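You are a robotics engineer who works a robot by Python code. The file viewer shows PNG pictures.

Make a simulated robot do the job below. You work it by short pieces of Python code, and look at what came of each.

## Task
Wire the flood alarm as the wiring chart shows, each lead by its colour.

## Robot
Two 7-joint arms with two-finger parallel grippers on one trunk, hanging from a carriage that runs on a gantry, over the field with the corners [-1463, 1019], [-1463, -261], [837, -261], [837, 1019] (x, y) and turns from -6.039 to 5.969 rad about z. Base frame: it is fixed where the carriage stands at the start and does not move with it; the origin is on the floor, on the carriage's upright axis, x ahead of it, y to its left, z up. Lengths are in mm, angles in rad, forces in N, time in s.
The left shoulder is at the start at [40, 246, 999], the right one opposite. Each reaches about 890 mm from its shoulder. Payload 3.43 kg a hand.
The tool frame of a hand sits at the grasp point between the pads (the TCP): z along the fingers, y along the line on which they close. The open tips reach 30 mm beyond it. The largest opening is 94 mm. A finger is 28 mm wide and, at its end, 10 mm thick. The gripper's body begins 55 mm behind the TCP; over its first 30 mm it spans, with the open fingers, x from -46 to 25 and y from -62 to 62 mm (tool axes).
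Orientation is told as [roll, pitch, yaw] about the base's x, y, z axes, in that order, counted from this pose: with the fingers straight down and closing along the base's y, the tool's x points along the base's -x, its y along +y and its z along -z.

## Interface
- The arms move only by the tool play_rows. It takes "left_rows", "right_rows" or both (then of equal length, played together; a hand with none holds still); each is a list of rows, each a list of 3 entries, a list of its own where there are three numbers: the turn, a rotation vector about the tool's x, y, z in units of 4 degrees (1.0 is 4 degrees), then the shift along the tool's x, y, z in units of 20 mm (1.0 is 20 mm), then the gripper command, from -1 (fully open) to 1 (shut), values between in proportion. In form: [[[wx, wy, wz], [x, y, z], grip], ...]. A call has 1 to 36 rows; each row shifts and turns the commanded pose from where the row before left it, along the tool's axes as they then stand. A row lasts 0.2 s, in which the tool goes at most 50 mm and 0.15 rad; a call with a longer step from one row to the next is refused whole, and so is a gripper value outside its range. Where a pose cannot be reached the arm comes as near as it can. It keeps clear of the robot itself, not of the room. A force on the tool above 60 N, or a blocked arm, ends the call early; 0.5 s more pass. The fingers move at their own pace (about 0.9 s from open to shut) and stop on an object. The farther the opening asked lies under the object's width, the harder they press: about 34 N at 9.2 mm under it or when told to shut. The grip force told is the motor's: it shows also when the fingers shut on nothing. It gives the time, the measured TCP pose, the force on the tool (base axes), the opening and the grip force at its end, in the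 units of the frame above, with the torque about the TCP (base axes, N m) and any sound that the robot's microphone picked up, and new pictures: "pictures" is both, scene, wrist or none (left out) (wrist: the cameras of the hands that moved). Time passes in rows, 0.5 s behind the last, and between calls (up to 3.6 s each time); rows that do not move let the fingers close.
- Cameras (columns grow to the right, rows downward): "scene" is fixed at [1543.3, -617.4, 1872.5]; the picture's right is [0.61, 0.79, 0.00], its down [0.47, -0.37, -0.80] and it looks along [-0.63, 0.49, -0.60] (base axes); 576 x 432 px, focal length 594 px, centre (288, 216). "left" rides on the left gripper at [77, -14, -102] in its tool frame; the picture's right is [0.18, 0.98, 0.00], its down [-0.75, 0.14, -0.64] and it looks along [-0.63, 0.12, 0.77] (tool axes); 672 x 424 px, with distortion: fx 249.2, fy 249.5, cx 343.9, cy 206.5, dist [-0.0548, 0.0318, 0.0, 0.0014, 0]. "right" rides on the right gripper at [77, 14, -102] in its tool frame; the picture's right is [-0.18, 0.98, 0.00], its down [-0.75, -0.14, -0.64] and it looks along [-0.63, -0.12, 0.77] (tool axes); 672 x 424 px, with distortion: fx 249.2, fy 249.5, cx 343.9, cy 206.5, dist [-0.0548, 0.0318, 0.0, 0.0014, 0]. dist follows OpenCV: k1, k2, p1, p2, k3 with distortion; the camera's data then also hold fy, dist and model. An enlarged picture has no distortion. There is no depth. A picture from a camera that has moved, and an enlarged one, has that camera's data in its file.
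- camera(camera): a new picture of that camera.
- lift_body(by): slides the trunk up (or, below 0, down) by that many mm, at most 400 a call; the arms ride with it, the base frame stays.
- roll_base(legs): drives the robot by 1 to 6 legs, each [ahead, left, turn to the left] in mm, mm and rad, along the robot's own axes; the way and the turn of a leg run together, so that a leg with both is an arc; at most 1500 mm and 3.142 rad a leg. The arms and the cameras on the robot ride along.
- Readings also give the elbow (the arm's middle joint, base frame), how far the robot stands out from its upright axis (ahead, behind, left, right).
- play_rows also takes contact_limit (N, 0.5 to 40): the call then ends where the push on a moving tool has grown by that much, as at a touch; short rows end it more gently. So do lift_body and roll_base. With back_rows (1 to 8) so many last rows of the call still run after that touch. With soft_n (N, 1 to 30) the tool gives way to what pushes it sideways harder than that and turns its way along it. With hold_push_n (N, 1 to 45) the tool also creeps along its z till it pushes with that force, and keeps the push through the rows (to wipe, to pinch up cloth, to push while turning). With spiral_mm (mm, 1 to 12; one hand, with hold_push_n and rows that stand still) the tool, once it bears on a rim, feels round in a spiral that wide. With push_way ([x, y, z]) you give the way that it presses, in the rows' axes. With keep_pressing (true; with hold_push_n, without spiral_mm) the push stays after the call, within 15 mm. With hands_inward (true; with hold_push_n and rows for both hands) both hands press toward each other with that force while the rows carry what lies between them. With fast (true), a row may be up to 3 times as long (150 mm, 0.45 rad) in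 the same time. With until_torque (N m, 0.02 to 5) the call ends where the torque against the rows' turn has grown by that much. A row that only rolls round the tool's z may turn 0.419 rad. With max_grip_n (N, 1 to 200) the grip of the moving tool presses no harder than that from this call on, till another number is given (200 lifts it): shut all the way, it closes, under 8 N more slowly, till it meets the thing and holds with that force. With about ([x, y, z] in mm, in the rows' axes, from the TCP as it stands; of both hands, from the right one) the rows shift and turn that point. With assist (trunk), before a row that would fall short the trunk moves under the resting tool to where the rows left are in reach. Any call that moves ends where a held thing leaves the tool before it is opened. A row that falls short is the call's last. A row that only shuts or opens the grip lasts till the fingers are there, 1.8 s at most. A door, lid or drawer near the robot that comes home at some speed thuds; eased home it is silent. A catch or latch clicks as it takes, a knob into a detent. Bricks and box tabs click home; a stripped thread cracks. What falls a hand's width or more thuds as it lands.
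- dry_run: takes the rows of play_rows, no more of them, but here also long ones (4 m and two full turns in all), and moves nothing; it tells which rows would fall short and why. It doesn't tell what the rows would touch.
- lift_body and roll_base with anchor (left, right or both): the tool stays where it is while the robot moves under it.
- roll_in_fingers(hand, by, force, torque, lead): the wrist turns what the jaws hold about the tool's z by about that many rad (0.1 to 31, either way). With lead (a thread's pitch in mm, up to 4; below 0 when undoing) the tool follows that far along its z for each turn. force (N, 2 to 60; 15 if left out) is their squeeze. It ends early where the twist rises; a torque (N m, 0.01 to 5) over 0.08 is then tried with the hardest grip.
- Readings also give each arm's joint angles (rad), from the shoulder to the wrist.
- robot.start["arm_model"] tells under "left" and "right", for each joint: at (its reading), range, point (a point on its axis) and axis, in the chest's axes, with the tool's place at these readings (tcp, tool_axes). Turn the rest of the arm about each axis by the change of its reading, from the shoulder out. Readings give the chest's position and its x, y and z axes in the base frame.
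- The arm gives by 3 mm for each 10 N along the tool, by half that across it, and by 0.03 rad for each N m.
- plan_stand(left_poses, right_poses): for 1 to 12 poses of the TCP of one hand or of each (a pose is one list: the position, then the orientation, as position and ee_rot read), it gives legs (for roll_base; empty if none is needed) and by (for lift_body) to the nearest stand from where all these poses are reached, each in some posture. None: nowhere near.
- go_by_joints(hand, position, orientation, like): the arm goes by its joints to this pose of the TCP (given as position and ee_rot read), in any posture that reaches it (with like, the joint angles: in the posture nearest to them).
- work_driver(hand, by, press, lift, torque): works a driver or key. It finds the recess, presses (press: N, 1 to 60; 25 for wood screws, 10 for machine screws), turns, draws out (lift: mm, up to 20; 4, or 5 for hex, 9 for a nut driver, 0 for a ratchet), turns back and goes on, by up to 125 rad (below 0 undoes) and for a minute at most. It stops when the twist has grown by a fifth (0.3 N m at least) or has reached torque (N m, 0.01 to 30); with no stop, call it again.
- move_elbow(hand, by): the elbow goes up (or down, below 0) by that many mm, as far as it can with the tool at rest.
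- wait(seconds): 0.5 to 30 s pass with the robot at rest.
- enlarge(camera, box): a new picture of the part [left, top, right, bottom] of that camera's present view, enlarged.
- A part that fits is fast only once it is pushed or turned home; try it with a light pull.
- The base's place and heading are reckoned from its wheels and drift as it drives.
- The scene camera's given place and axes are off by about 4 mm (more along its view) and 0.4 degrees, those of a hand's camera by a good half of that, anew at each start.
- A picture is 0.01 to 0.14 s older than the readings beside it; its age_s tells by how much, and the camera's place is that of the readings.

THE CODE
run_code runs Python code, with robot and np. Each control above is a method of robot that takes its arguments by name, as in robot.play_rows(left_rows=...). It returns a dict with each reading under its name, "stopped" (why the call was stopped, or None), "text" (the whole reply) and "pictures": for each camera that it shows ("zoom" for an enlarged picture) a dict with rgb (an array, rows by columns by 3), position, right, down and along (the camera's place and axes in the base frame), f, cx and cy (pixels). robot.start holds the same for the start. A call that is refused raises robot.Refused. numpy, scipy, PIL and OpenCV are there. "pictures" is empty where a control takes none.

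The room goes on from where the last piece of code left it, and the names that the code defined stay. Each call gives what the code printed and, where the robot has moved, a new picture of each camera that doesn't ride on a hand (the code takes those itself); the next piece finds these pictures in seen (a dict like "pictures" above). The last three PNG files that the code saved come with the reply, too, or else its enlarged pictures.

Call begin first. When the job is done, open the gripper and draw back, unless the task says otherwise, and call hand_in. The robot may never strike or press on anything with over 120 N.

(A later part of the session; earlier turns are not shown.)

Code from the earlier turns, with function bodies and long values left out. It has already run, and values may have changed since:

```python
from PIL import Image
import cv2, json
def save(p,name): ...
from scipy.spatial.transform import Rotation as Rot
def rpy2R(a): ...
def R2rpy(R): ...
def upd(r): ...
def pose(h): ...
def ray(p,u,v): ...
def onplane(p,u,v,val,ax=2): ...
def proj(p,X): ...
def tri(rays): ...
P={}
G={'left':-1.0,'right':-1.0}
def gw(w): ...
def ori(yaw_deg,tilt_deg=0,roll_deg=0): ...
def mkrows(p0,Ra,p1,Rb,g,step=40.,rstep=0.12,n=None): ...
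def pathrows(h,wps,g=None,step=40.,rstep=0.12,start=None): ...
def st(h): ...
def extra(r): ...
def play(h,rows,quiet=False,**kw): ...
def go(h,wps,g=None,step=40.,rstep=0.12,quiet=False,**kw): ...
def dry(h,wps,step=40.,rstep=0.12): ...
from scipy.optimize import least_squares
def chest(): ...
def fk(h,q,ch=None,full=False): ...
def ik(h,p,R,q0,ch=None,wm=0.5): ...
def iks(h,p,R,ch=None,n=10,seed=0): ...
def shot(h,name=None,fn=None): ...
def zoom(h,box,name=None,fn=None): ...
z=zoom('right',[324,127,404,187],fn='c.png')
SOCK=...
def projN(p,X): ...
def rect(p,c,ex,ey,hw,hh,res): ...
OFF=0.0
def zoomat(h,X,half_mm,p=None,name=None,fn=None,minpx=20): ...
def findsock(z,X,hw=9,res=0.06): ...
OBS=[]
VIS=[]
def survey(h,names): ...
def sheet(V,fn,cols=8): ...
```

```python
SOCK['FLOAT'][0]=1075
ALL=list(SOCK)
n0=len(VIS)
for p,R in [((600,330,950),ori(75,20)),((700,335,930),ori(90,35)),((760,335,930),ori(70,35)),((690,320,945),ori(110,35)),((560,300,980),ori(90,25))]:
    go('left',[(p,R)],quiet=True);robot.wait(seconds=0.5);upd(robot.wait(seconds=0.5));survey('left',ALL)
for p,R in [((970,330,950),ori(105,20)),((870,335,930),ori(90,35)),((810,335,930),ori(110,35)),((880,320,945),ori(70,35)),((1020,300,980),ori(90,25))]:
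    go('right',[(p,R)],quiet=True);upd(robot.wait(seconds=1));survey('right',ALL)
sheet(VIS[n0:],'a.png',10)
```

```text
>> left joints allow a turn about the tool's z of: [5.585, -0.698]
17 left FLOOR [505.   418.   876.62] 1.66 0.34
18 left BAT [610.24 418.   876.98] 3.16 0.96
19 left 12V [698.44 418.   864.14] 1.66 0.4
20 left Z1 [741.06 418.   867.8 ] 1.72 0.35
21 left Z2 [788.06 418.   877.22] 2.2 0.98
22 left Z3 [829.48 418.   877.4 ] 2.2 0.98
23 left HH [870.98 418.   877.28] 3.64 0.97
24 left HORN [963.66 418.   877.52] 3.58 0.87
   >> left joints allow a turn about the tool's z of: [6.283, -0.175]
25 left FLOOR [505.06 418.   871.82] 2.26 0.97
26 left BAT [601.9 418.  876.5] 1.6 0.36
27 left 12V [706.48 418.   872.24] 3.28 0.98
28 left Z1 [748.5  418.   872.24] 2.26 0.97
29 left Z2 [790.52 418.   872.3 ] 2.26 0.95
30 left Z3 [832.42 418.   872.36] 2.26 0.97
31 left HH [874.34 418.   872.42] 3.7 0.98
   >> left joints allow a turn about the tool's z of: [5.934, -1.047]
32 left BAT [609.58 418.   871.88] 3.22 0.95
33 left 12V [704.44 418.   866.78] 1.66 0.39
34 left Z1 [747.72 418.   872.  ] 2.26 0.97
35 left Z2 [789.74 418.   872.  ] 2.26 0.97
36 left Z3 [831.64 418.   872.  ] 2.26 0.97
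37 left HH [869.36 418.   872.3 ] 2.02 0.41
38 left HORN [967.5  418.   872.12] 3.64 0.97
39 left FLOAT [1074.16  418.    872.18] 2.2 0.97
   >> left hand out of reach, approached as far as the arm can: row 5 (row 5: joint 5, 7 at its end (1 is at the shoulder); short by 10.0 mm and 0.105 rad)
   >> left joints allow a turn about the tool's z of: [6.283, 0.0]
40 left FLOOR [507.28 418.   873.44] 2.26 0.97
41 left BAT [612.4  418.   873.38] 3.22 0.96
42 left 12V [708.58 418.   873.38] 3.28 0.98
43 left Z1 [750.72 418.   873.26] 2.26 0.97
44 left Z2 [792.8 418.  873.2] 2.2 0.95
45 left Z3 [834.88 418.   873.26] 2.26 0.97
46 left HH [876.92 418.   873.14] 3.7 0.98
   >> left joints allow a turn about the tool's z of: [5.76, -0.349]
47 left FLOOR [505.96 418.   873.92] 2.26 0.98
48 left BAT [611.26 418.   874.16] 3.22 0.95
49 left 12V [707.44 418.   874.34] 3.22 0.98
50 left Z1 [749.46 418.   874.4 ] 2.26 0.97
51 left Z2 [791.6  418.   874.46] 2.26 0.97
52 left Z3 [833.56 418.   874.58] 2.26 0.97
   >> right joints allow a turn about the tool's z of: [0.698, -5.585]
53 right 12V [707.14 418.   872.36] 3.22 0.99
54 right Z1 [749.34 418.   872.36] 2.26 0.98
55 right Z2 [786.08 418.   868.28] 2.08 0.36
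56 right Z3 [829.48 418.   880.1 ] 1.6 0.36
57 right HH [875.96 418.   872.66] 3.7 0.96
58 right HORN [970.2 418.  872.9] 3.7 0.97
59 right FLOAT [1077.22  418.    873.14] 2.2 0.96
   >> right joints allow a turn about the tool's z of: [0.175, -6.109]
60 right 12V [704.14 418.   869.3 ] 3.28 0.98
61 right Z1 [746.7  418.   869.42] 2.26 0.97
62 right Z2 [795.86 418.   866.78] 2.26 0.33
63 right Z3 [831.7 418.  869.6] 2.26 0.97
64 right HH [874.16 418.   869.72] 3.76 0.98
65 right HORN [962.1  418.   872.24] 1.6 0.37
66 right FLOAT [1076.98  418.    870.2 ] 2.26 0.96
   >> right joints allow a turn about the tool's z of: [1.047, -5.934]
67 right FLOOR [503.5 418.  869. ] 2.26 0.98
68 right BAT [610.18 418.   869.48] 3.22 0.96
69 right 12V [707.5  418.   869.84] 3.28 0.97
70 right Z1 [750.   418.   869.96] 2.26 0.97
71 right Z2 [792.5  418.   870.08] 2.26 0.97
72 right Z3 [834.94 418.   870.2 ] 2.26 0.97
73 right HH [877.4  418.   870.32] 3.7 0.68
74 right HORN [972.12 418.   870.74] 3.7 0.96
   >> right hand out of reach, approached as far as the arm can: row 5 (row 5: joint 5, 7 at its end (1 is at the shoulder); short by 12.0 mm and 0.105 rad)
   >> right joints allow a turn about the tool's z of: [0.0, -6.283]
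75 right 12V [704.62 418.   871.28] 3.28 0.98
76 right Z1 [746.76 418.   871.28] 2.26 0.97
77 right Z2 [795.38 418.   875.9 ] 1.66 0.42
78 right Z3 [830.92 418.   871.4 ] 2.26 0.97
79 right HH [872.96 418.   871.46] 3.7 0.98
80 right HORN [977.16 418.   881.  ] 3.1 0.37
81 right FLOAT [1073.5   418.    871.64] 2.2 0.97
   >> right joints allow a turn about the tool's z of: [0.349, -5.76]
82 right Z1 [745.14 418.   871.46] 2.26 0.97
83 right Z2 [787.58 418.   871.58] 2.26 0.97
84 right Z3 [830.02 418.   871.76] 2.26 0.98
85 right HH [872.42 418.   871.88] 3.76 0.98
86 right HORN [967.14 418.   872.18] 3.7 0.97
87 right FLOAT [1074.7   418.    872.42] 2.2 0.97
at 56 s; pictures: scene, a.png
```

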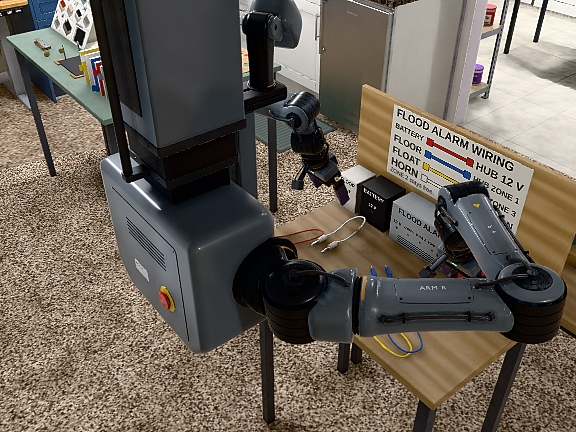

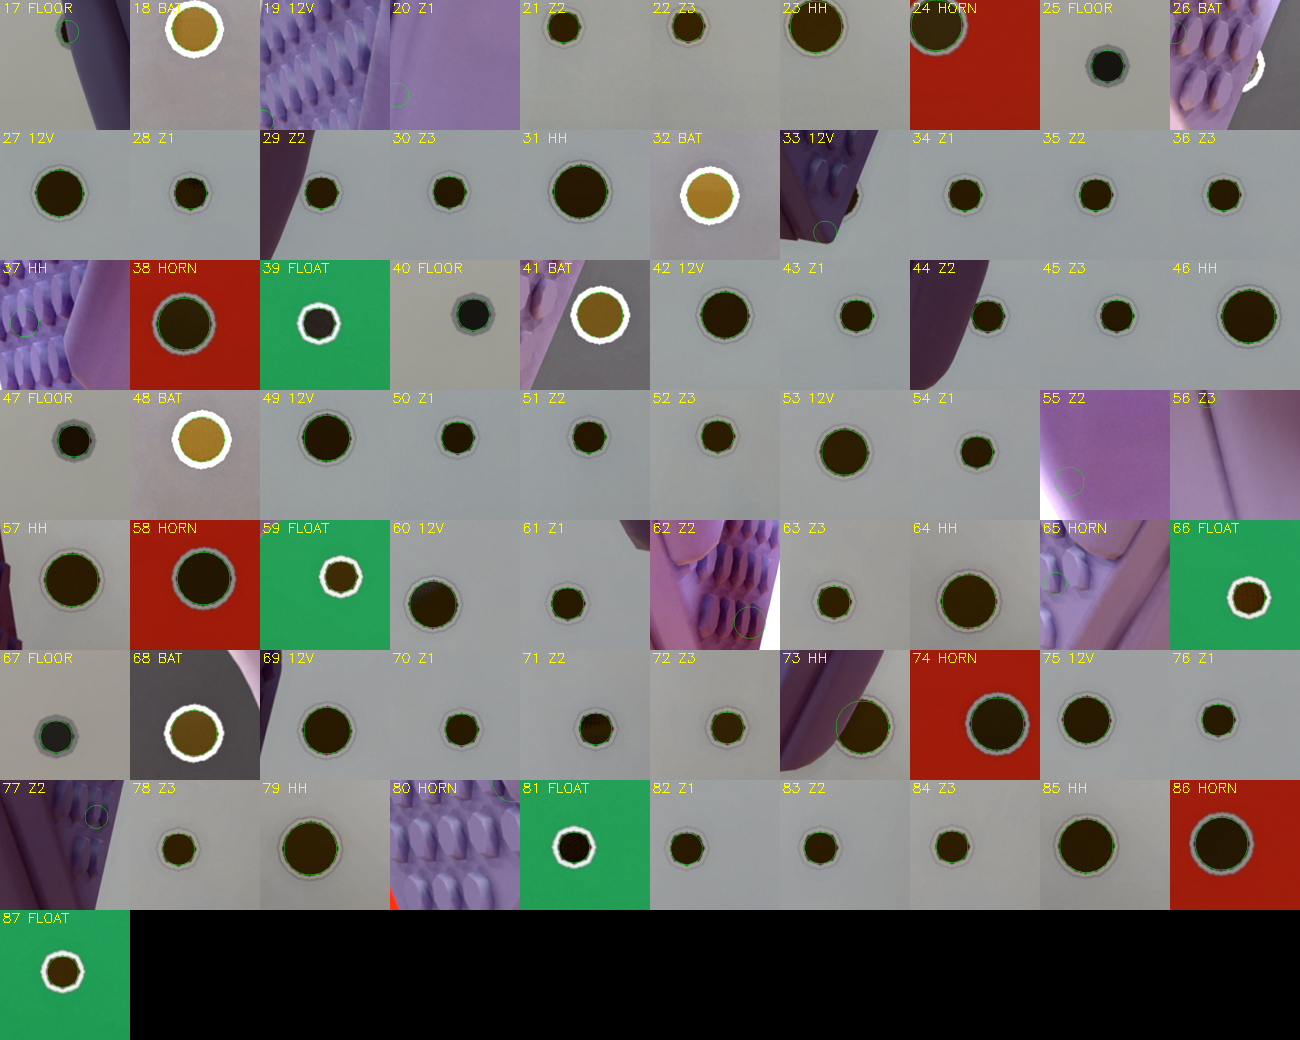

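```python
good=[o for o in OBS if o['s']>0.84 and o['rad']>2]
views=[]
for o in good:
    key=(o['h'],tuple(np.round(o['tp'][0],1)))
    if key not in views: views.append(key)
    o['v']=views.index(key)
def camR(z): return np.array([z['right'],z['down'],z['along']]).T
def res_(x,sp=1.0,sr=0.3):
    X=x[:27].reshape(9,3);M=x[27:39].reshape(2,6);V=x[39:].reshape(-1,6);out=[]
    for o in good:
        tp,tR=o['tp'];z=o['z'];m=M[0 if o['h']=='left' else 1];v=V[o['v']]
        cp=tR.T@(z['position']-tp)+m[:3];cR=Rot.from_rotvec(np.radians(m[3:])).as_matrix()@tR.T@camR(z)
        R2=Rot.from_rotvec(np.radians(v[3:])).as_matrix()@tR;p2=tp+v[:3]
        q=(R2@cR).T@(X[ALL.index(o['nm'])]-(p2+R2@cp))
        out+=list((np.array([z['cx'],z['cy']])+z['f']*q[:2]/q[2]-o['uv'])/z['f']*q[2]/0.1)
    out+=list((M[:,:3]/2).ravel())+list((M[:,3:]/0.25).ravel())+list((V[:,:3]/sp).ravel())+list((V[:,3:]/sr).ravel())
    return np.array(out)
x0=np.r_[np.array([SOCK[k] for k in ALL]).ravel(),np.zeros(12+6*len(views))]
s=least_squares(res_,x0)
X=s.x[:27].reshape(9,3)
for k,x in zip(ALL,X):print(k,x)
print(s.x[27:39].reshape(2,6))
for k,v in zip(views,s.x[39:].reshape(-1,6)):print(k[0],np.array(k[1]),v)
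print('rms mm',0.1*np.sqrt(np.mean(s.fun[:2*len(good)]**2)))
for k in range(len(views)):
    o=[o for o in good if o['v']==k][0];tp,tR=o['tp'];print(o['h'],tR.T@(o['z']['position']-tp),(tR.T@o['z']['along']*100))
```

```text
FLOOR [506.09 421.2  871.17]
BAT [611.55 421.13 871.46]
12V [707.84 421.15 871.64]
Z1 [749.95 421.13 871.68]
Z2 [792.07 421.1  871.76]
Z3 [834.12 421.12 871.85]
HH [876.19 421.11 871.9 ]
HORN [970.35 421.09 872.11]
FLOAT [1077.52  421.13  872.22]
[[-1.57 -0.41  2.35  0.06  0.04 -0.01]
 [-3.05 -1.42  1.92  0.06 -0.04  0.07]]
left [588.8 313.1 929.8] [ 0.28  0.51  0.44  0.12  0.04 -0.04]
right [980.6 310.3 931.8] [-0.27 -1.03 -0.52 -0.19  0.07  0.07]
left [520.3 331.1 934.9] [-0.51 -0.7   0.09 -0.06 -0.08 -0.03]
right [1057.4  330.8  934.9] [ 0.    0.22 -0.22 -0.01 -0.04 -0.06]
left [600.  327.3 948.8] [-0.19 -1.25 -1.08 -0.31  0.02 -0.01]
left [700.1 337.6 933.8] [ 0.75  0.02  0.71  0.09  0.01 -0.03]
left [758.8 334.9 927.5] [ 0.7   0.28  0.94  0.15 -0.04 -0.01]
left [711.9 324.3 937. ] [-0.98  0.41 -0.41 -0.02 -0.06  0.08]
left [561.8 299.1 979.3] [-0.2   0.57 -0.72 -0.04  0.07  0.03]
right [971.1 329.4 948.3] [-0.7  -0.72 -0.05 -0.09 -0.02 -0.02]
right [870.7 334.9 929.9] [0.48 1.11 0.69 0.19 0.02 0.01]
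right [808.4 335.1 930. ] [-1.18  0.7   0.33  0.11  0.06  0.01]
right [858.8 326.5 938.8] [ 0.8  -0.5   0.25 -0.02 -0.08 -0.03]
right [1017.5  298.7  979.9] [ 1.02  0.39 -0.46 -0.02 -0.01 -0.06]
rms mm 0.018101765440844433
left [  76.82  -14.86 -102.06] [-63.05  11.97  76.7 ]
right [  75.37   13.8  -100.66] [-63.22 -11.85  76.58]
left [  77.17  -15.87 -102.77] [-63.1   12.    76.65]
right [  76.29   13.58 -102.08] [-63.19 -11.43  76.65]
left [  74.33  -14.3  -102.66] [-63.39  11.78  76.44]
left [  77.27  -13.38 -101.83] [-63.03  11.64  76.76]
left [  77.16  -16.15 -103.28] [-62.96  11.53  76.84]
left [  75.58  -15.24 -102.76] [-63.18  11.66  76.63]
left [  76.64  -13.9  -103.43] [-63.25  11.47  76.61]
right [  76.1    13.32 -101.07] [-63.18 -11.81  76.6 ]
right [  78.57   15.39 -101.7 ] [-63.2  -11.77  76.6 ]
right [  77.93   14.43 -101.53] [-63.08 -11.91  76.68]
right [  75.84   15.03 -102.1 ] [-62.79 -11.61  76.97]
right [  76.74   14.67 -102.26] [-63.04 -11.74  76.74]
at 56 s; pictures: none, as the robot has not moved
```

```python
for k,x in zip(ALL,X):SOCK[k]=x.copy()
MNT={'left':s.x[27:33].copy(),'right':s.x[33:39].copy()}
for i in range(3):
    r=robot.camera(camera='left');print(r['pictures']['left']['position'],list(r.keys())[:6],r.get('left_position'))
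    r=upd(robot.wait(seconds=0.5));print(r['left_position'],r['left_ee_rot'],r['chest position'],r['left_joint angles'])
go('right',[((940,260,960),ori(90,0))]);go('left',[((560,260,950),ori(90,0))])
shot('right','r3','a.png');shot('left','l3','b.png')
```

```text
[ 576.3  188.  1040.1] ['stopped', 'text', 'taken', 'pictures'] None
[561.3, 299.6, 980.0] [0.002, -0.441, 1.576] [783.2, -234.2, 1215.1] [1.759, 0.817, -1.777, 1.96, -1.272, -0.307, 2.69]
[ 576.3  188.  1040.1] ['stopped', 'text', 'taken', 'pictures'] None
[561.3, 299.6, 980.0] [0.002, -0.441, 1.576] [783.2, -234.2, 1215.1] [1.759, 0.817, -1.777, 1.96, -1.272, -0.307, 2.69]
[ 576.2  188.  1040.1] ['stopped', 'text', 'taken', 'pictures'] None
[561.3, 299.6, 980.0] [0.002, -0.441, 1.576] [783.2, -234.2, 1215.1] [1.759, 0.817, -1.777, 1.96, -1.272, -0.307, 2.69]
   >> right joints allow a turn about the tool's z of: [0.175, -5.934]
right t 59.2 pos [938.6 255.2 961.5] rpy [-0.11  0.11 90.24] F [-0.6 -0.2 -0.7] M [ 0.01 -0.01 -0.02] w 93.8 gf 0.1 
   q [ 1.85  0.53 -1.94  1.76 -1.31  0.2   2.78] elbow [1175.7  106.4 1296. ] stopped None
   >> left joints allow a turn about the tool's z of: [5.76, -0.349]
left t 60.4 pos [557.9 259.7 951.3] rpy [ 0.11  0.23 90.24] F [ 0.6  0.1 -0.7] M [ 0.   -0.04  0.02] w 94.0 gf 0.1 
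   q [ 1.89  0.67 -2.01  1.78 -1.29  0.19  2.66] elbow [ 349.4   79.  1294.2] stopped None
at 60 s; pictures: scene, a.png, b.png
```

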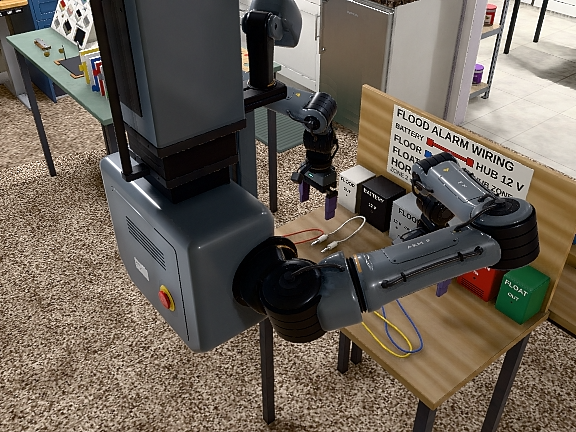

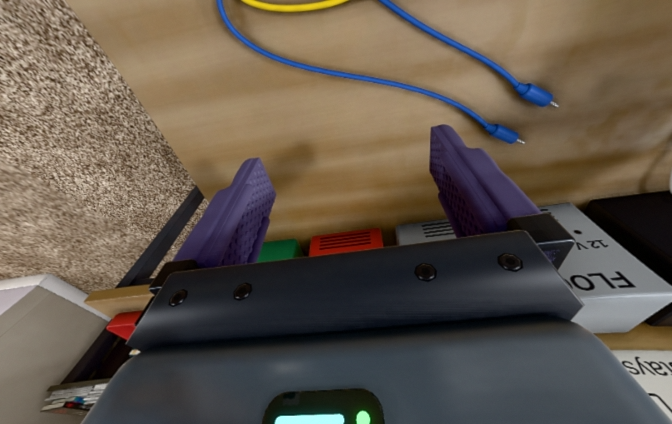

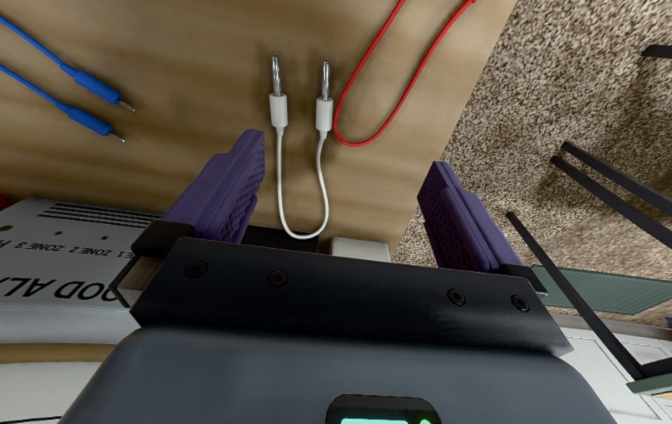

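```python
def corr(p,h):
    # picture data with the fitted mounting error applied
    q=dict(p); m=MNT[h]; tR=pose(h)[1]
    q['position']=np.array(p['position'])+tR@m[:3]
    Rm=tR@Rot.from_rotvec(np.radians(m[3:])).as_matrix()@tR.T
    for k in ('right','down','along'): q[k]=Rm@np.array(p[k])
    return q
_shot0,_zoom0=shot,zoom
def shot(h,name=None,fn=None):
    p=_shot0(h,None,fn)
    if h!='scene':p=corr(p,h)
    if name:P[name]=p
    return p
def zoom(h,box,name=None,fn=None):
    p=_zoom0(h,box,None,fn)
    if h!='scene':p=corr(p,h)
    if name:P[name]=p
    return p
P['l3']=corr(P['l3'],'left');P['r3']=corr(P['r3'],'right')
zoom('left',[220,45,380,145],'lw','c.png')
dry('right',[((950,130,960),ori(90,-8))]);dry('left',[((540,110,950),ori(90,-8))])
go('right',[((950,130,960),ori(90,-8))]);go('left',[((540,110,950),ori(90,-8))])
shot('right','r4','a.png');shot('left','l4','b.png')
```

```text
right 4 every row is in reach
left 4 every row is in reach
   >> right joints allow a turn about the tool's z of: [0.0, -6.109]
right t 61.6 pos [953.2 132.5 958.4] rpy [ 0.23  7.85 90.18] F [-0.6  0.1 -0.3] M [ 0.01  0.03 -0.03] w 93.8 gf 0.1 
   q [ 1.79  0.7  -1.82  2.15 -1.41  0.22  3.  ] elbow [1224.7   81.4 1273.1] stopped None
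   >> left joints allow a turn about the tool's z of: [5.934, 0.0]
left t 62.8 pos [538.1 109.4 952.3] rpy [ 0.06  7.56 89.78] F [ 0.5 -0.4 -0.7] M [-0.01 -0.01 -0.01] w 94.0 gf 0.1 
   q [ 1.98  0.89 -2.08  2.27 -1.31  0.21  2.88] elbow [ 290.6   28.  1300.9] stopped None
at 63 s; pictures: scene, c.png, a.png, b.png
```

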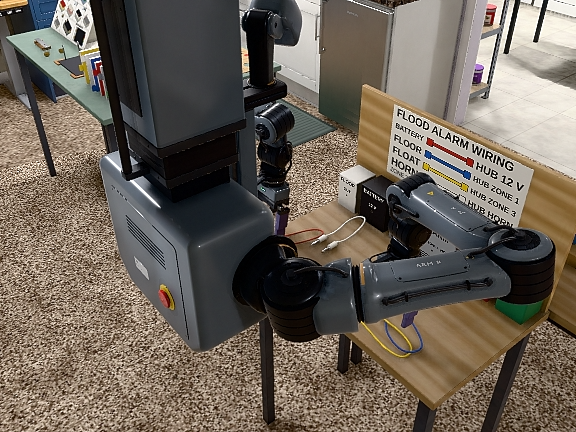

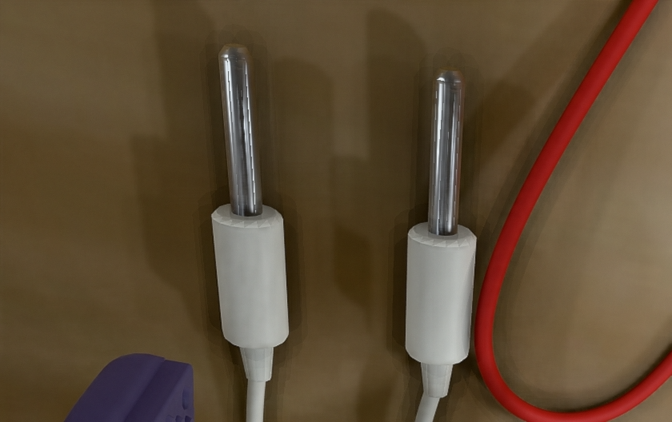

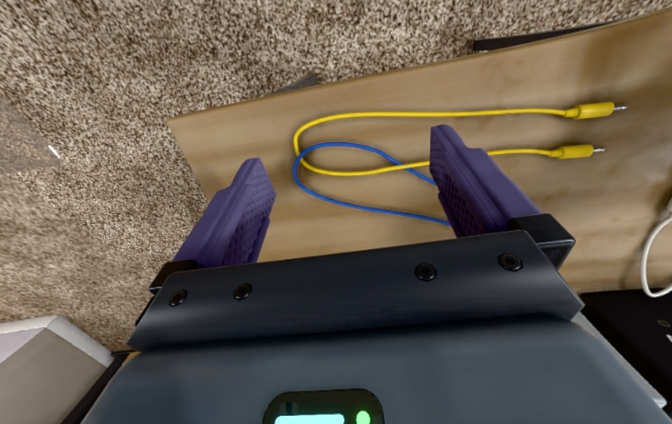

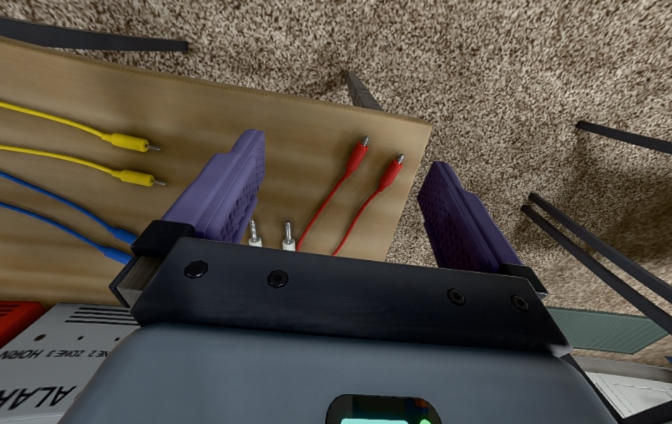

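```python
zoom('right',[275,110,445,215],'rx','a.png');zoom('left',[310,120,430,200],'lr','b.png');zoom('left',[80,120,200,200],'ly','c.png')
```

```text
at 63 s; pictures: a.png, b.png, c.png
```

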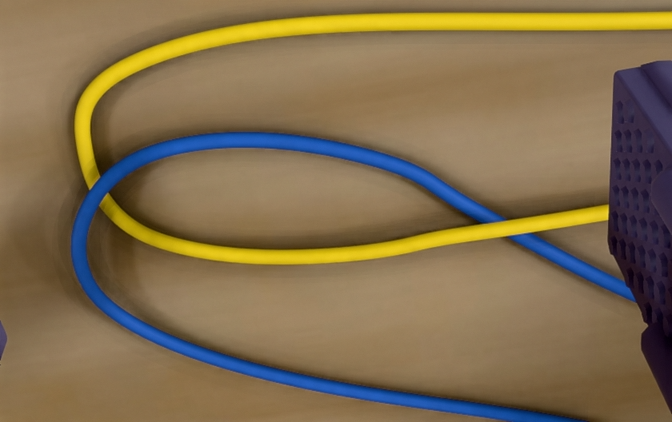

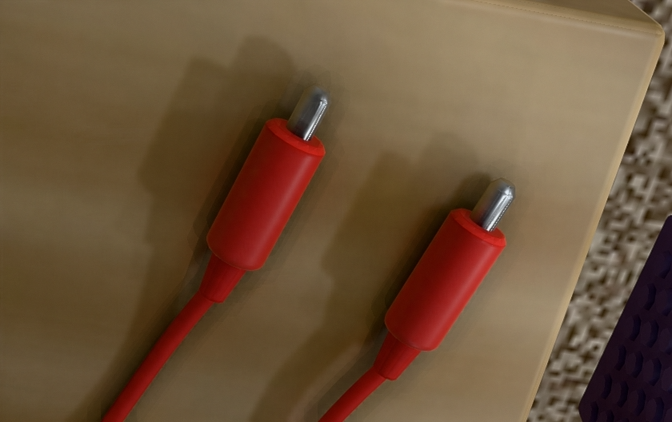

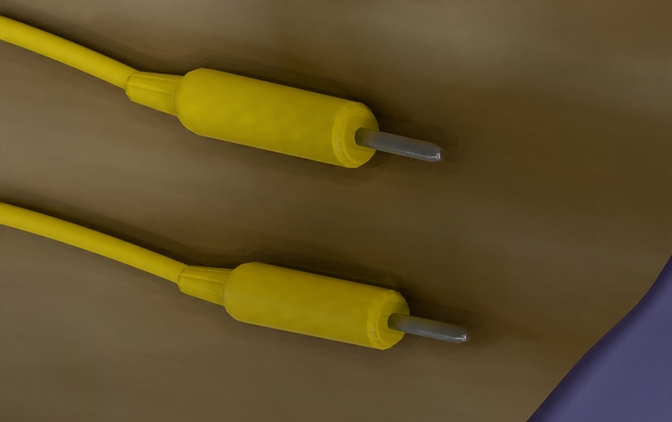

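```python
def gridview(p,c,ex,ey,hw,hh,res,lab,step=10,gain=None):
    # rectified view on the plane through c; ex = picture right, ey = picture down (unit base axes)
    ex=np.array(ex,float);ey=np.array(ey,float);c=np.array(c,float)
    if p.get('dist') is not None:
        a=np.arange(-hw,hw+1e-6,res);b=np.arange(-hh,hh+1e-6,res);A,B=np.meshgrid(a,b);X=c+A[...,None]*ex+B[...,None]*ey
        q=X-p['position'];z=q@p['along'];x=(q@p['right'])/z;y=(q@p['down'])/z;r2=x*x+y*y;k1,k2,p1,p2,k3=p['dist'];k=1+k1*r2+k2*r2*r2
        u=p['f']*(x*k+2*p1*x*y+p2*(r2+2*x*x))+p['cx'];v=p['fy']*(y*k+p1*(r2+2*y*y)+2*p2*x*y)+p['cy'];u[z<=0]=-9
        im=cv2.remap(np.asarray(p['rgb']),u.astype(np.float32),v.astype(np.float32),cv2.INTER_CUBIC)
    else: im=rect(p,c,ex,ey,hw,hh,res)
    nz=im[im.sum(-1)>0]
    g=gain or (min(3,200/max(30,np.percentile(nz,97))) if len(nz) else 1)
    im=np.ascontiguousarray(np.clip(im.astype(float)*g,0,255).astype(np.uint8));ov=im.copy()
    ca=c@ex;cb=c@ey;sa=np.sign(ex.sum());sb=np.sign(ey.sum());T=[]
    for t in np.arange(np.ceil((ca-hw)/step)*step,ca+hw,step):
        u=int(round((t-ca+hw)/res));cv2.line(ov,(u,0),(u,im.shape[0]),(0,255,255),1);T.append(('%g'%(t*sa),(u+2,10)))
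    for t in np.arange(np.ceil((cb-hh)/step)*step,cb+hh,step):
        v=int(round((t-cb+hh)/res));cv2.line(ov,(0,v),(im.shape[1],v),(0,255,255),1);T.append(('%g'%(t*sb),(2,v-2)))
    im=cv2.addWeighted(im,0.75,ov,0.25,0)
    for s_,xy in T: cv2.putText(im,s_,xy,0,0.35,(255,255,255),1)
    cv2.putText(im,lab,(40,im.shape[0]-6),0,0.5,(0,255,0),1)
    return im
def top(p,c,hw=45,hh=45,res=0.2,lab='',step=10): return gridview(p,c,(1,0,0),(0,-1,0),hw,hh,res,lab,step)
def put(ims,fn):
    H=max(i.shape[0] for i in ims);Image.fromarray(np.hstack([np.pad(i,((0,H-i.shape[0]),(0,4),(0,0))) for i in ims])).save(fn)
print('yel tips',tri([ray(P['ly'],443,154),ray(P['r4'],626,107.5)]),tri([ray(P['ly'],469,335),ray(P['r4'],604,149.5)]))
print('blue tips',tri([ray(P['l3'],135,110),ray(P['r3'],558,106)]),tri([ray(P['l3'],125,141),ray(P['r3'],524,142.5)]))
put([top(P['lw'],(595,255,824),lab='white'),top(P['lr'],(500,135,824),lab='red')],'a.png')
put([top(P['ly'],(735,175,824),lab='yel'),top(P['r3'],(775,295,824),lab='blue')],'b.png')
put([top(P['r4'],(900,230,819),hw=240,hh=160,res=0.6,step=50)],'c.png')
```

```text
yel tips (array([707.34, 157.2 , 829.4 ]), [0.22236347308072538, 0.22236347308076354]) (array([710.31, 195.23, 829.25]), [0.22351387310535595, 0.22351387310544604])
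blue tips (array([744.82, 292.02, 829.47]), [0.8688791238834275, 0.868879123883321]) (array([765.19, 325.83, 828.91]), [0.6237776760109234, 0.6237776760106886])
at 63 s; pictures: a.png, b.png, c.png
```

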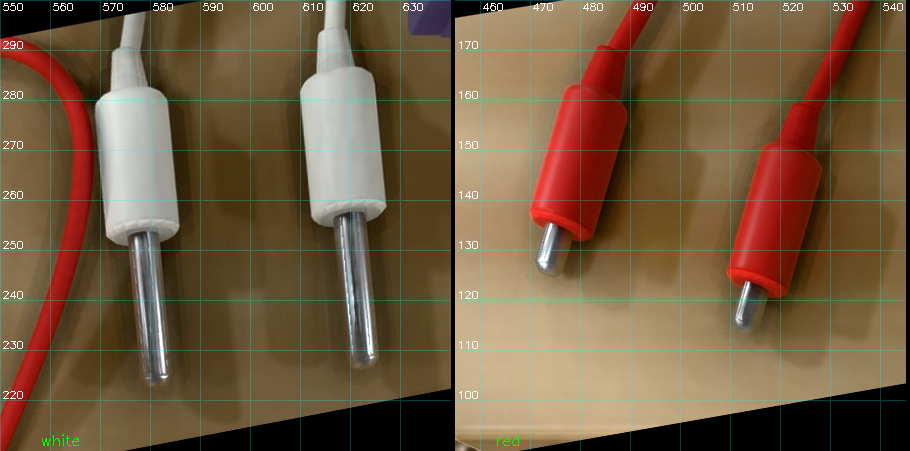

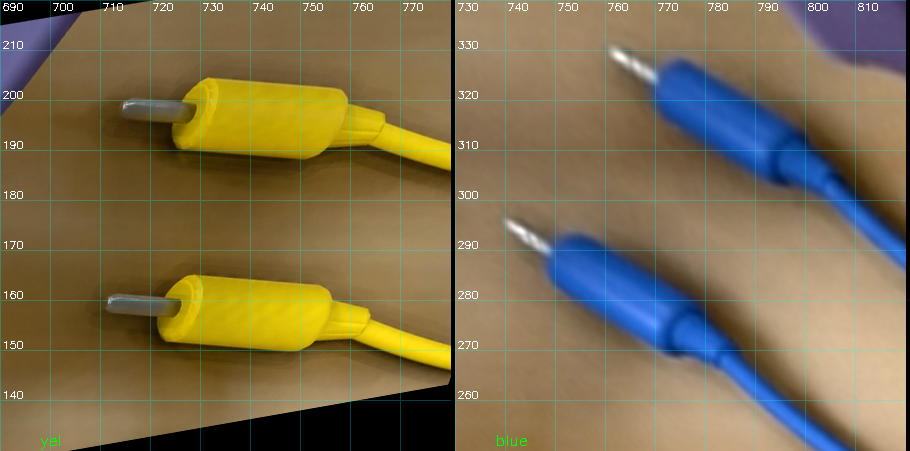

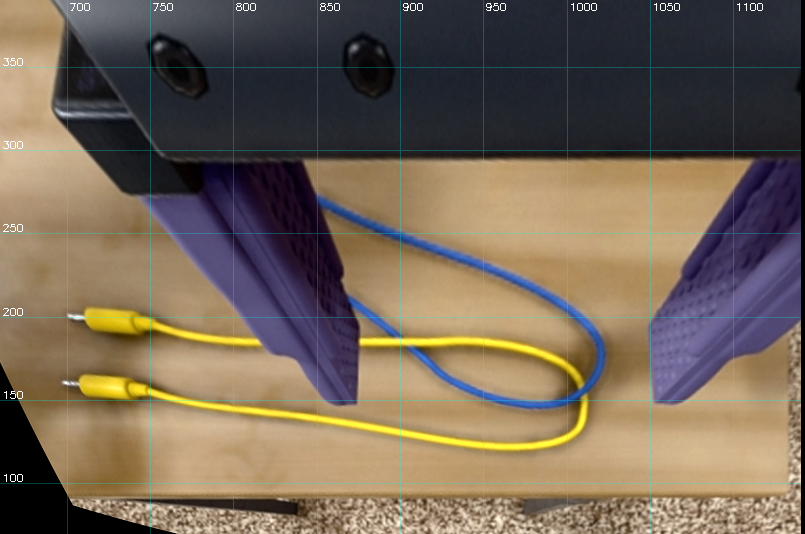

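```python
ZP=829.
def extra(r):
    known=('time','left_','right_','trunk travel','robot x','stands out','chest ','left joints allow','right joints allow')
    for l in r['text'].split('\n'):
        if l.strip() and not l.startswith(known): print('   >>',l)
def fine(h,p,R,g=None,tol=1.0,n=2,**kw):
    for i in range(n):
        a,Ra=pose(h)
        if np.linalg.norm(a-p)<tol and np.linalg.norm(Rot.from_matrix(Ra.T@R).as_rotvec())<0.006: break
        go(h,[(p,R)],g,quiet=True,**kw)
    st(h)
def toolview(h,zpl=ZP,name='tv',hw=30,fn='a.png',back=35,fwd=55):
    # top view on plane z, aligned with the tool: picture up = plug direction (-x tool), origin under the TCP
    p,R=pose(h);f=-R[:,0];f[2]=0;f/=np.linalg.norm(f);rt=np.array([f[1],-f[0],0]);o=np.array([p[0],p[1],zpl])
    z=zoomat(h,o+f*8,42,name=name)
    res=0.15;c=o+f*(fwd-back)/2;hh=(fwd+back)/2
    im=rect(z,c,rt,-f,hw,hh,res);g=min(3,210/max(30,np.percentile(im,97)));im=np.ascontiguousarray(np.clip(im*g,0,255).astype(np.uint8));ov=im.copy()
    for t in range(-hw,hw+1,5):
        u=int(round((t+hw)/res));cv2.line(ov,(u,0),(u,im.shape[0]),(255,0,255) if t==0 else (0,255,255),1)
    for t in range(-back,fwd+1,5):
        v=int(round((fwd-t)/res));cv2.line(ov,(0,v),(im.shape[1],v),(255,0,255) if t==0 else (0,255,255),1)
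    im=cv2.addWeighted(im,0.72,ov,0.28,0)
    for t in range(-hw,hw+1,10):cv2.putText(im,str(t),(int((t+hw)/res)+2,10),0,0.35,(255,255,255),1)
    for t in range(-30,fwd+1,10):cv2.putText(im,str(t),(2,int((fwd-t)/res)-2),0,0.35,(255,255,255),1)
    TV.update(o=o,f=f,rt=rt,hw=hw,fwd=fwd,res=res)
    put([im,np.asarray(z['rgb'])],fn)
TV={}
def tvpt(u,v): return TV['o']+TV['rt']*(u*TV['res']-TV['hw'])+TV['f']*(TV['fwd']-v*TV['res'])
def plugfrom(tip,tail):
    a=tvpt(*tip);b=tvpt(*tail);d=(a-b);L=np.linalg.norm(d);d/=L;yaw=np.degrees(np.arctan2(d[1],d[0]));print('tip',a,'yaw',round(yaw,1),'len',round(L,1));return a,d,yaw
w=[((900,260,960),ori(110,0)),((790.7,310,940),ori(148,0)),((790.7,310,890),ori(148,0))]
dry('right',w)
go('right',w,g=gw(30))
fine('right',np.array([790.7,310,885]),ori(148,0))
toolview('right');shot('right',fn='b.png')
```

```text
right 12 every row is in reach
right t 65.7 pos [790.8 310.2 891. ] rpy [ -0.06   0.17 147.65] F [ 1.1 -0.6  0.6] M [ 0.01 -0.01  0.01] w 30.2 gf 0.0 
   q [ 1.75  0.01 -2.1   1.24 -1.12  0.33  1.83] elbow [1004.2  140.7 1263.6] stopped None
right t 66.8 pos [791.1 310.3 883.4] rpy [ -0.06   0.11 147.77] F [-0.1 -1.3  0.2] M [-0.01  0.01  0.03] w 30.2 gf 0.0 
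   q [ 1.73  0.01 -2.11  1.23 -1.11  0.32  1.82] elbow [1007.4  143.1 1258.2] stopped None
at 67 s; pictures: scene, a.png, b.png
```

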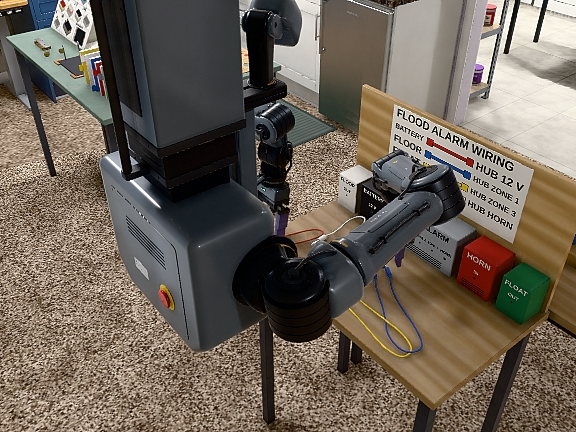

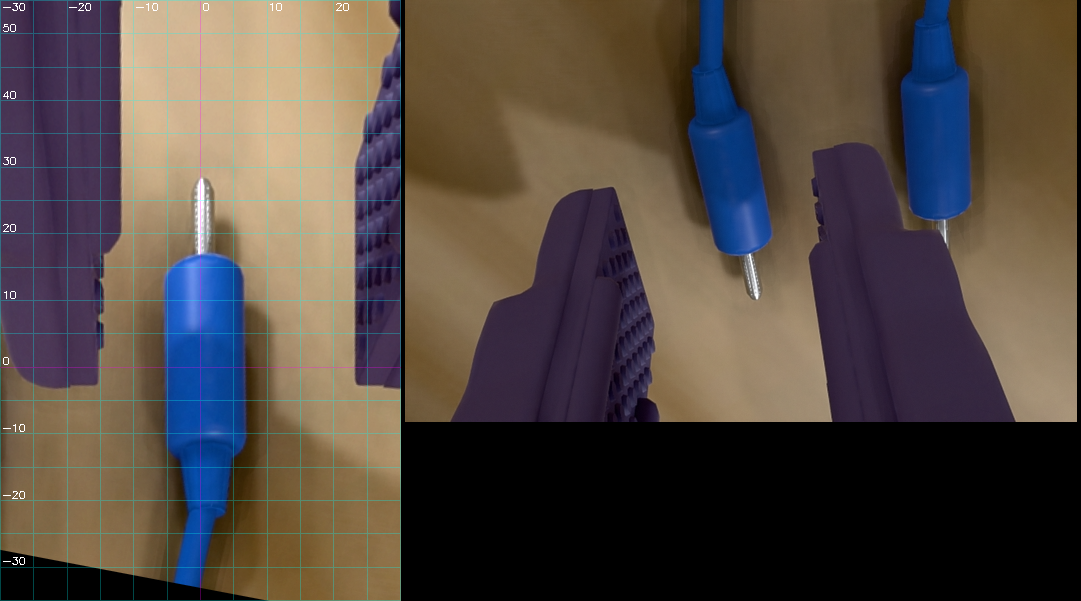

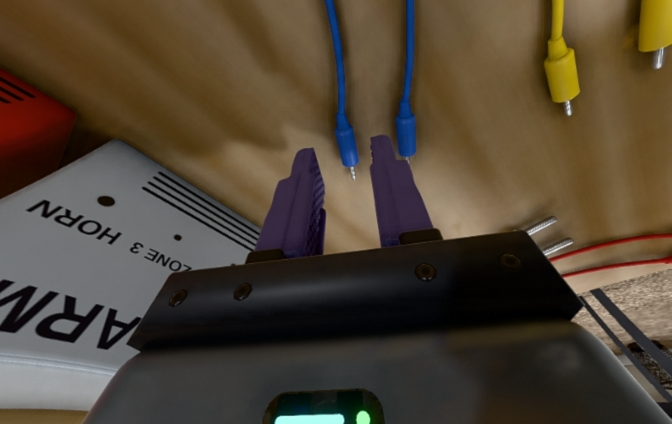

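```python
def dirv(y): return np.array([np.cos(np.radians(y)),np.sin(np.radians(y)),0])
pl=np.array([790.7,310,890])-150*dirv(35)
w=[((620,190,940),ori(60,25)),(pl,ori(35,42))]
dry('left',w)
go('left',w)
shot('left',fn='a.png');zoomat('left',(790.7,310,855),45,name='s1',fn='b.png')
```

```text
left 12 every row is in reach
left t 69.6 pos [670.1 223.6 890.6] rpy [  0.11 -42.06  34.89] F [-0.7  0.3 -0.7] M [-0.03  0.01 -0.02] w 94.0 gf 0.1 
   q [ 1.57  0.93 -2.08  2.11 -0.36 -0.3   1.51] elbow [ 280.3   29.1 1213.1] stopped None
at 70 s; pictures: scene, a.png, b.png
```

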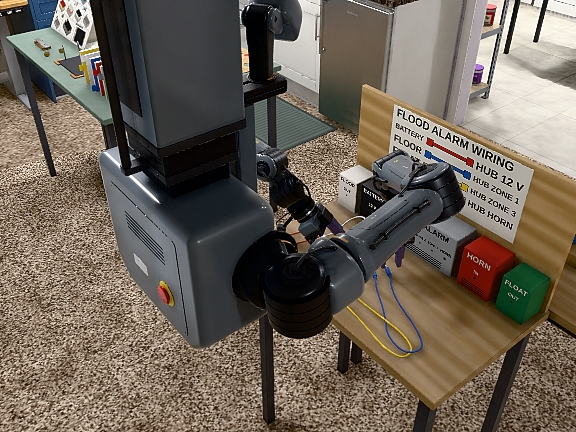

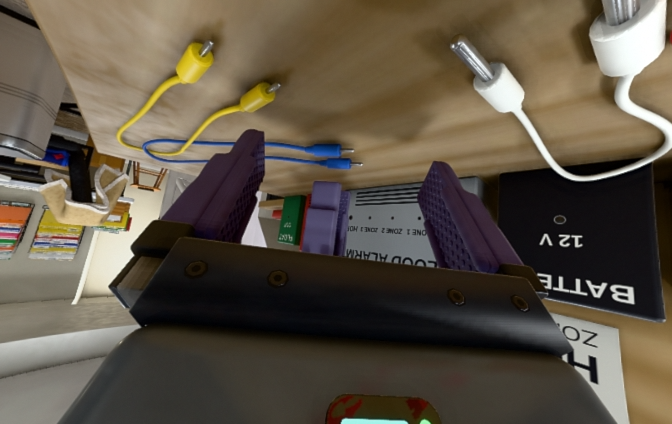

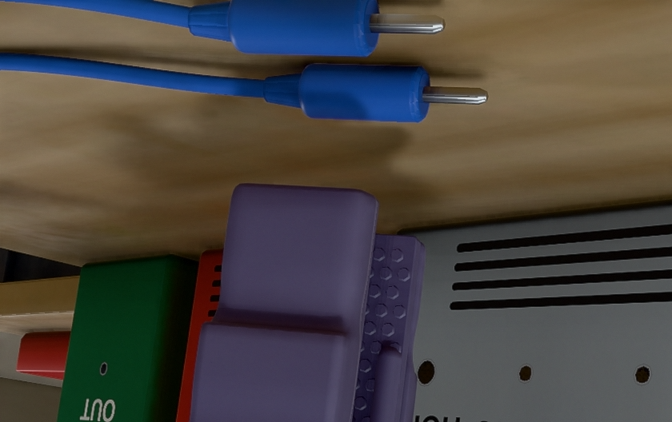

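```python
go('right',[((791.3,310,860),ori(148,0))],step=15)
r=go('right',[((791.3,310,848),ori(148,0))],step=1.5,contact_limit=3)
zoomat('left',(790.7,310,835),40,name='s2',fn='a.png')
```

```text
right t 70.3 pos [791.8 311.5 859.7] rpy [ -0.11  -0.29 148.22] F [-0.2  0.2  0.2] M [ 0.02  0.   -0.04] w 30.2 gf 0.1 
   q [ 1.68 -0.   -2.12  1.2  -1.08  0.29  1.8 ] elbow [ 999.6  143.6 1241.8] stopped None
   >> stopped in row 8 (right hand): the force on the tool changed by as much as was asked; the commanded pose now lies on the row's line, as far along as the tool got
right t 72.6 pos [791.7 308.8 849.4] rpy [  0.06   0.   147.88] F [-0.6  0.1  0.1] M [0.   0.02 0.  ] w 30.2 gf 0.3 
   q [ 1.66 -0.01 -2.13  1.18 -1.07  0.28  1.8 ] elbow [ 997.5  145.2 1234.9] stopped stopped in row 8 (right hand): the force on the tool changed by as much as was asked; the commanded pose now lies on the row's line, as far along as the tool got
at 73 s; pictures: scene, a.png
```

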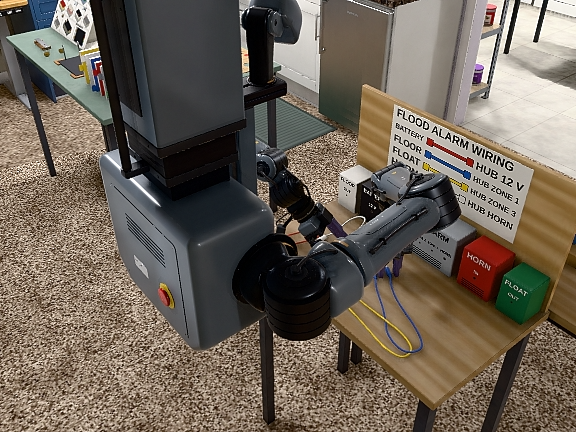

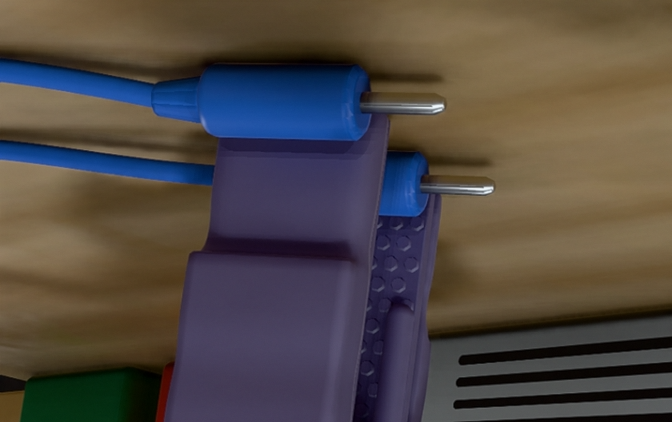

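```python
def rel(h,d,g=None,step=20.,rv=None,rstep=0.1,about=None,quiet=False,**kw):
    # relative move, d and rv (degrees) in base axes
    p,R=pose(h);R2=R if rv is None else Rot.from_rotvec(np.radians(rv)).as_matrix()@R
    p2=p+np.array(d,float)
    if about is not None: p2=p2+(R-R2)@np.array(about,float)
    return play(h,mkrows(p,R,p2,R2,G[h] if g is None else g,step,rstep),quiet,**kw)
def grip(h,g,**kw): return play(h,[[[0,0,0],[0,0,0],g]],**kw)
rel('right',(0,0,1.0))
grip('right',1.0)
rel('right',(0,0,35),step=12)
zoomat('left',(790.7,310,860),40,name='s3',fn='a.png')
toolview('right',zpl=pose('right')[0][2]-22,fn='b.png')
```

```text
right t 73.7 pos [791.  308.3 850.5] rpy [ -0.06   0.   147.88] F [-0.1 -0.2 -0.5] M [-0.04  0.01  0.  ] w 30.2 gf 0.0 
   q [ 1.66 -0.01 -2.13  1.19 -1.08  0.28  1.81] elbow [1000.1  147.7 1236.3] stopped None
right t 74.6 pos [790.8 308.3 850.8] rpy [ -0.06   0.   147.88] F [-0.6 -0.1  0.4] M [0.   0.01 0.02] w 10.5 gf 33.3 
   q [ 1.66 -0.01 -2.13  1.19 -1.08  0.28  1.81] elbow [ 998.4  147.6 1238.8] stopped None
right t 75.7 pos [791.5 308.6 883.6] rpy [ -0.06   0.   147.88] F [-0.4  0.1 -0.3] M [ 0.   -0.02 -0.02] w 10.5 gf 34.3 
   q [ 1.72  0.01 -2.09  1.24 -1.13  0.3   1.81] elbow [1005.9  143.3 1257.4] stopped None
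at 76 s; pictures: scene, a.png, b.png
```

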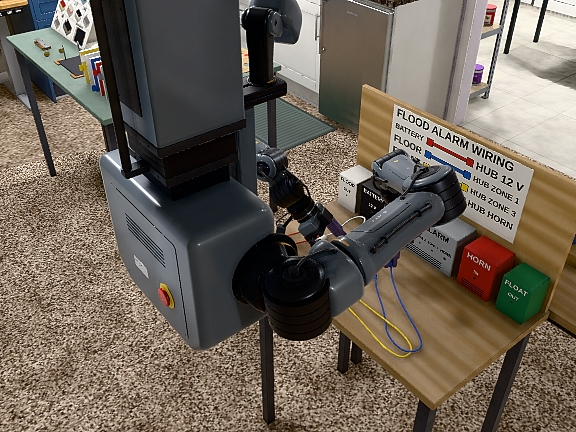

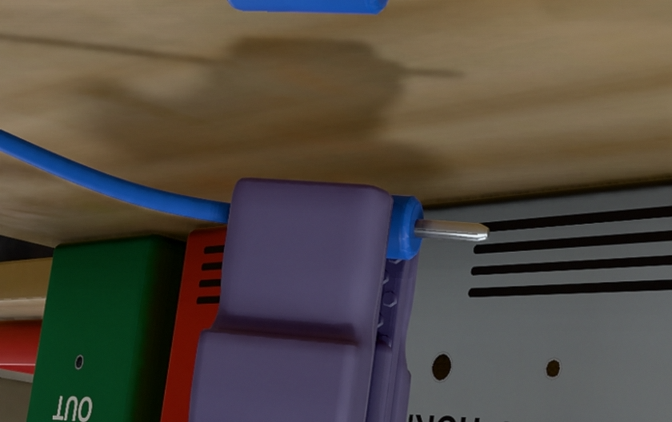

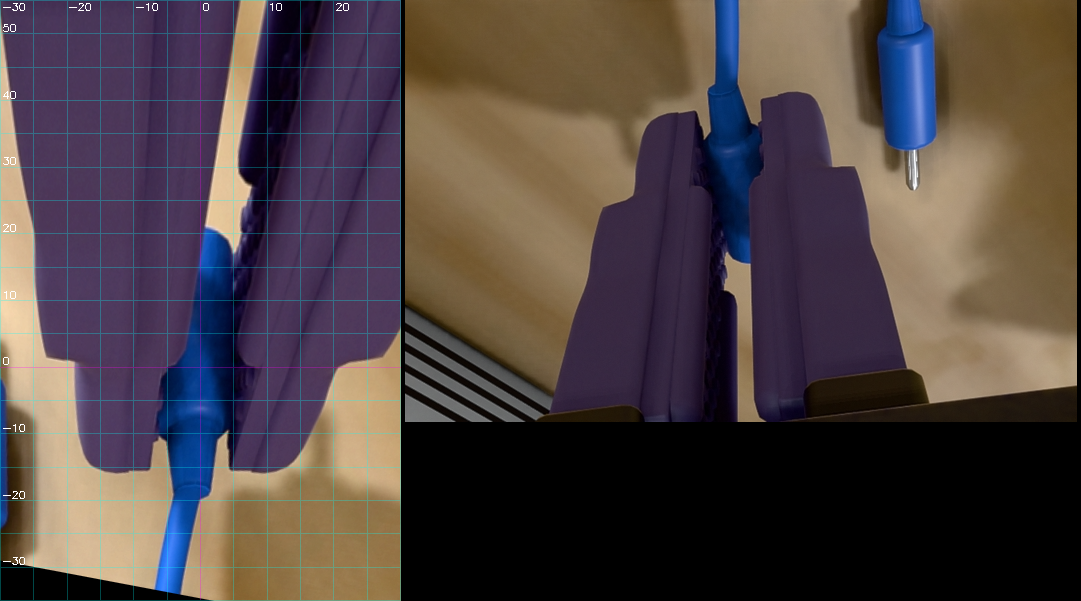

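```python
w=[((860,340,925),ori(135,0)),((960,355,935),ori(115,0)),((1055,355,925),ori(100,0)),((1055,355,862),ori(100,0))]
dry('right',w)
go('right',w,step=25)
r=go('right',[((1055,355,848),ori(100,0))],step=2,contact_limit=3)
go('left',[((700,230,980),ori(35,25))])
shot('left','l5',fn='a.png');put([top(P['l5'],(900,250,824),hw=250,hh=180,res=0.6,step=50)],'b.png')
```

```text
right 11 every row is in reach
right t 79.3 pos [1055.   356.3  864.1] rpy [ -0.23   0.17 100.15] F [ 0.7 -0.3 -0.2] M [ 0.   -0.01 -0.02] w 10.5 gf 33.7 
   q [ 1.67  0.51 -2.1   1.22 -1.15  0.24  2.13] elbow [1171.1  112.1 1237.9] stopped None
   >> stopped in row 9 (right hand): the force on the tool changed by as much as was asked; the commanded pose now lies on the row's line, as far along as the tool got
right t 81.7 pos [1055.2  354.1  851.1] rpy [  0.29  -0.17 100.1 ] F [0.2 0.1 0.3] M [ 0.02 -0.01  0.02] w 10.5 gf 34.1 
   q [ 1.63  0.52 -2.09  1.21 -1.12  0.22  2.13] elbow [1170.3  116.5 1230.4] stopped stopped in row 9 (right hand): the force on the tool changed by as much as was asked; the commanded pose now lies on the row's line, as far along as the tool got
left t 83.4 pos [700.9 229.3 980.6] rpy [  0.23 -25.04  35.07] F [-0.3  0.2 -0.2] M [ 0.02 -0.01  0.  ] w 94.0 gf 0.2 
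   q [ 1.83  0.68 -1.92  2.08 -0.92 -0.09  1.99] elbow [ 343.    77.9 1291.2] stopped None
at 83 s; pictures: scene, a.png, b.png
```

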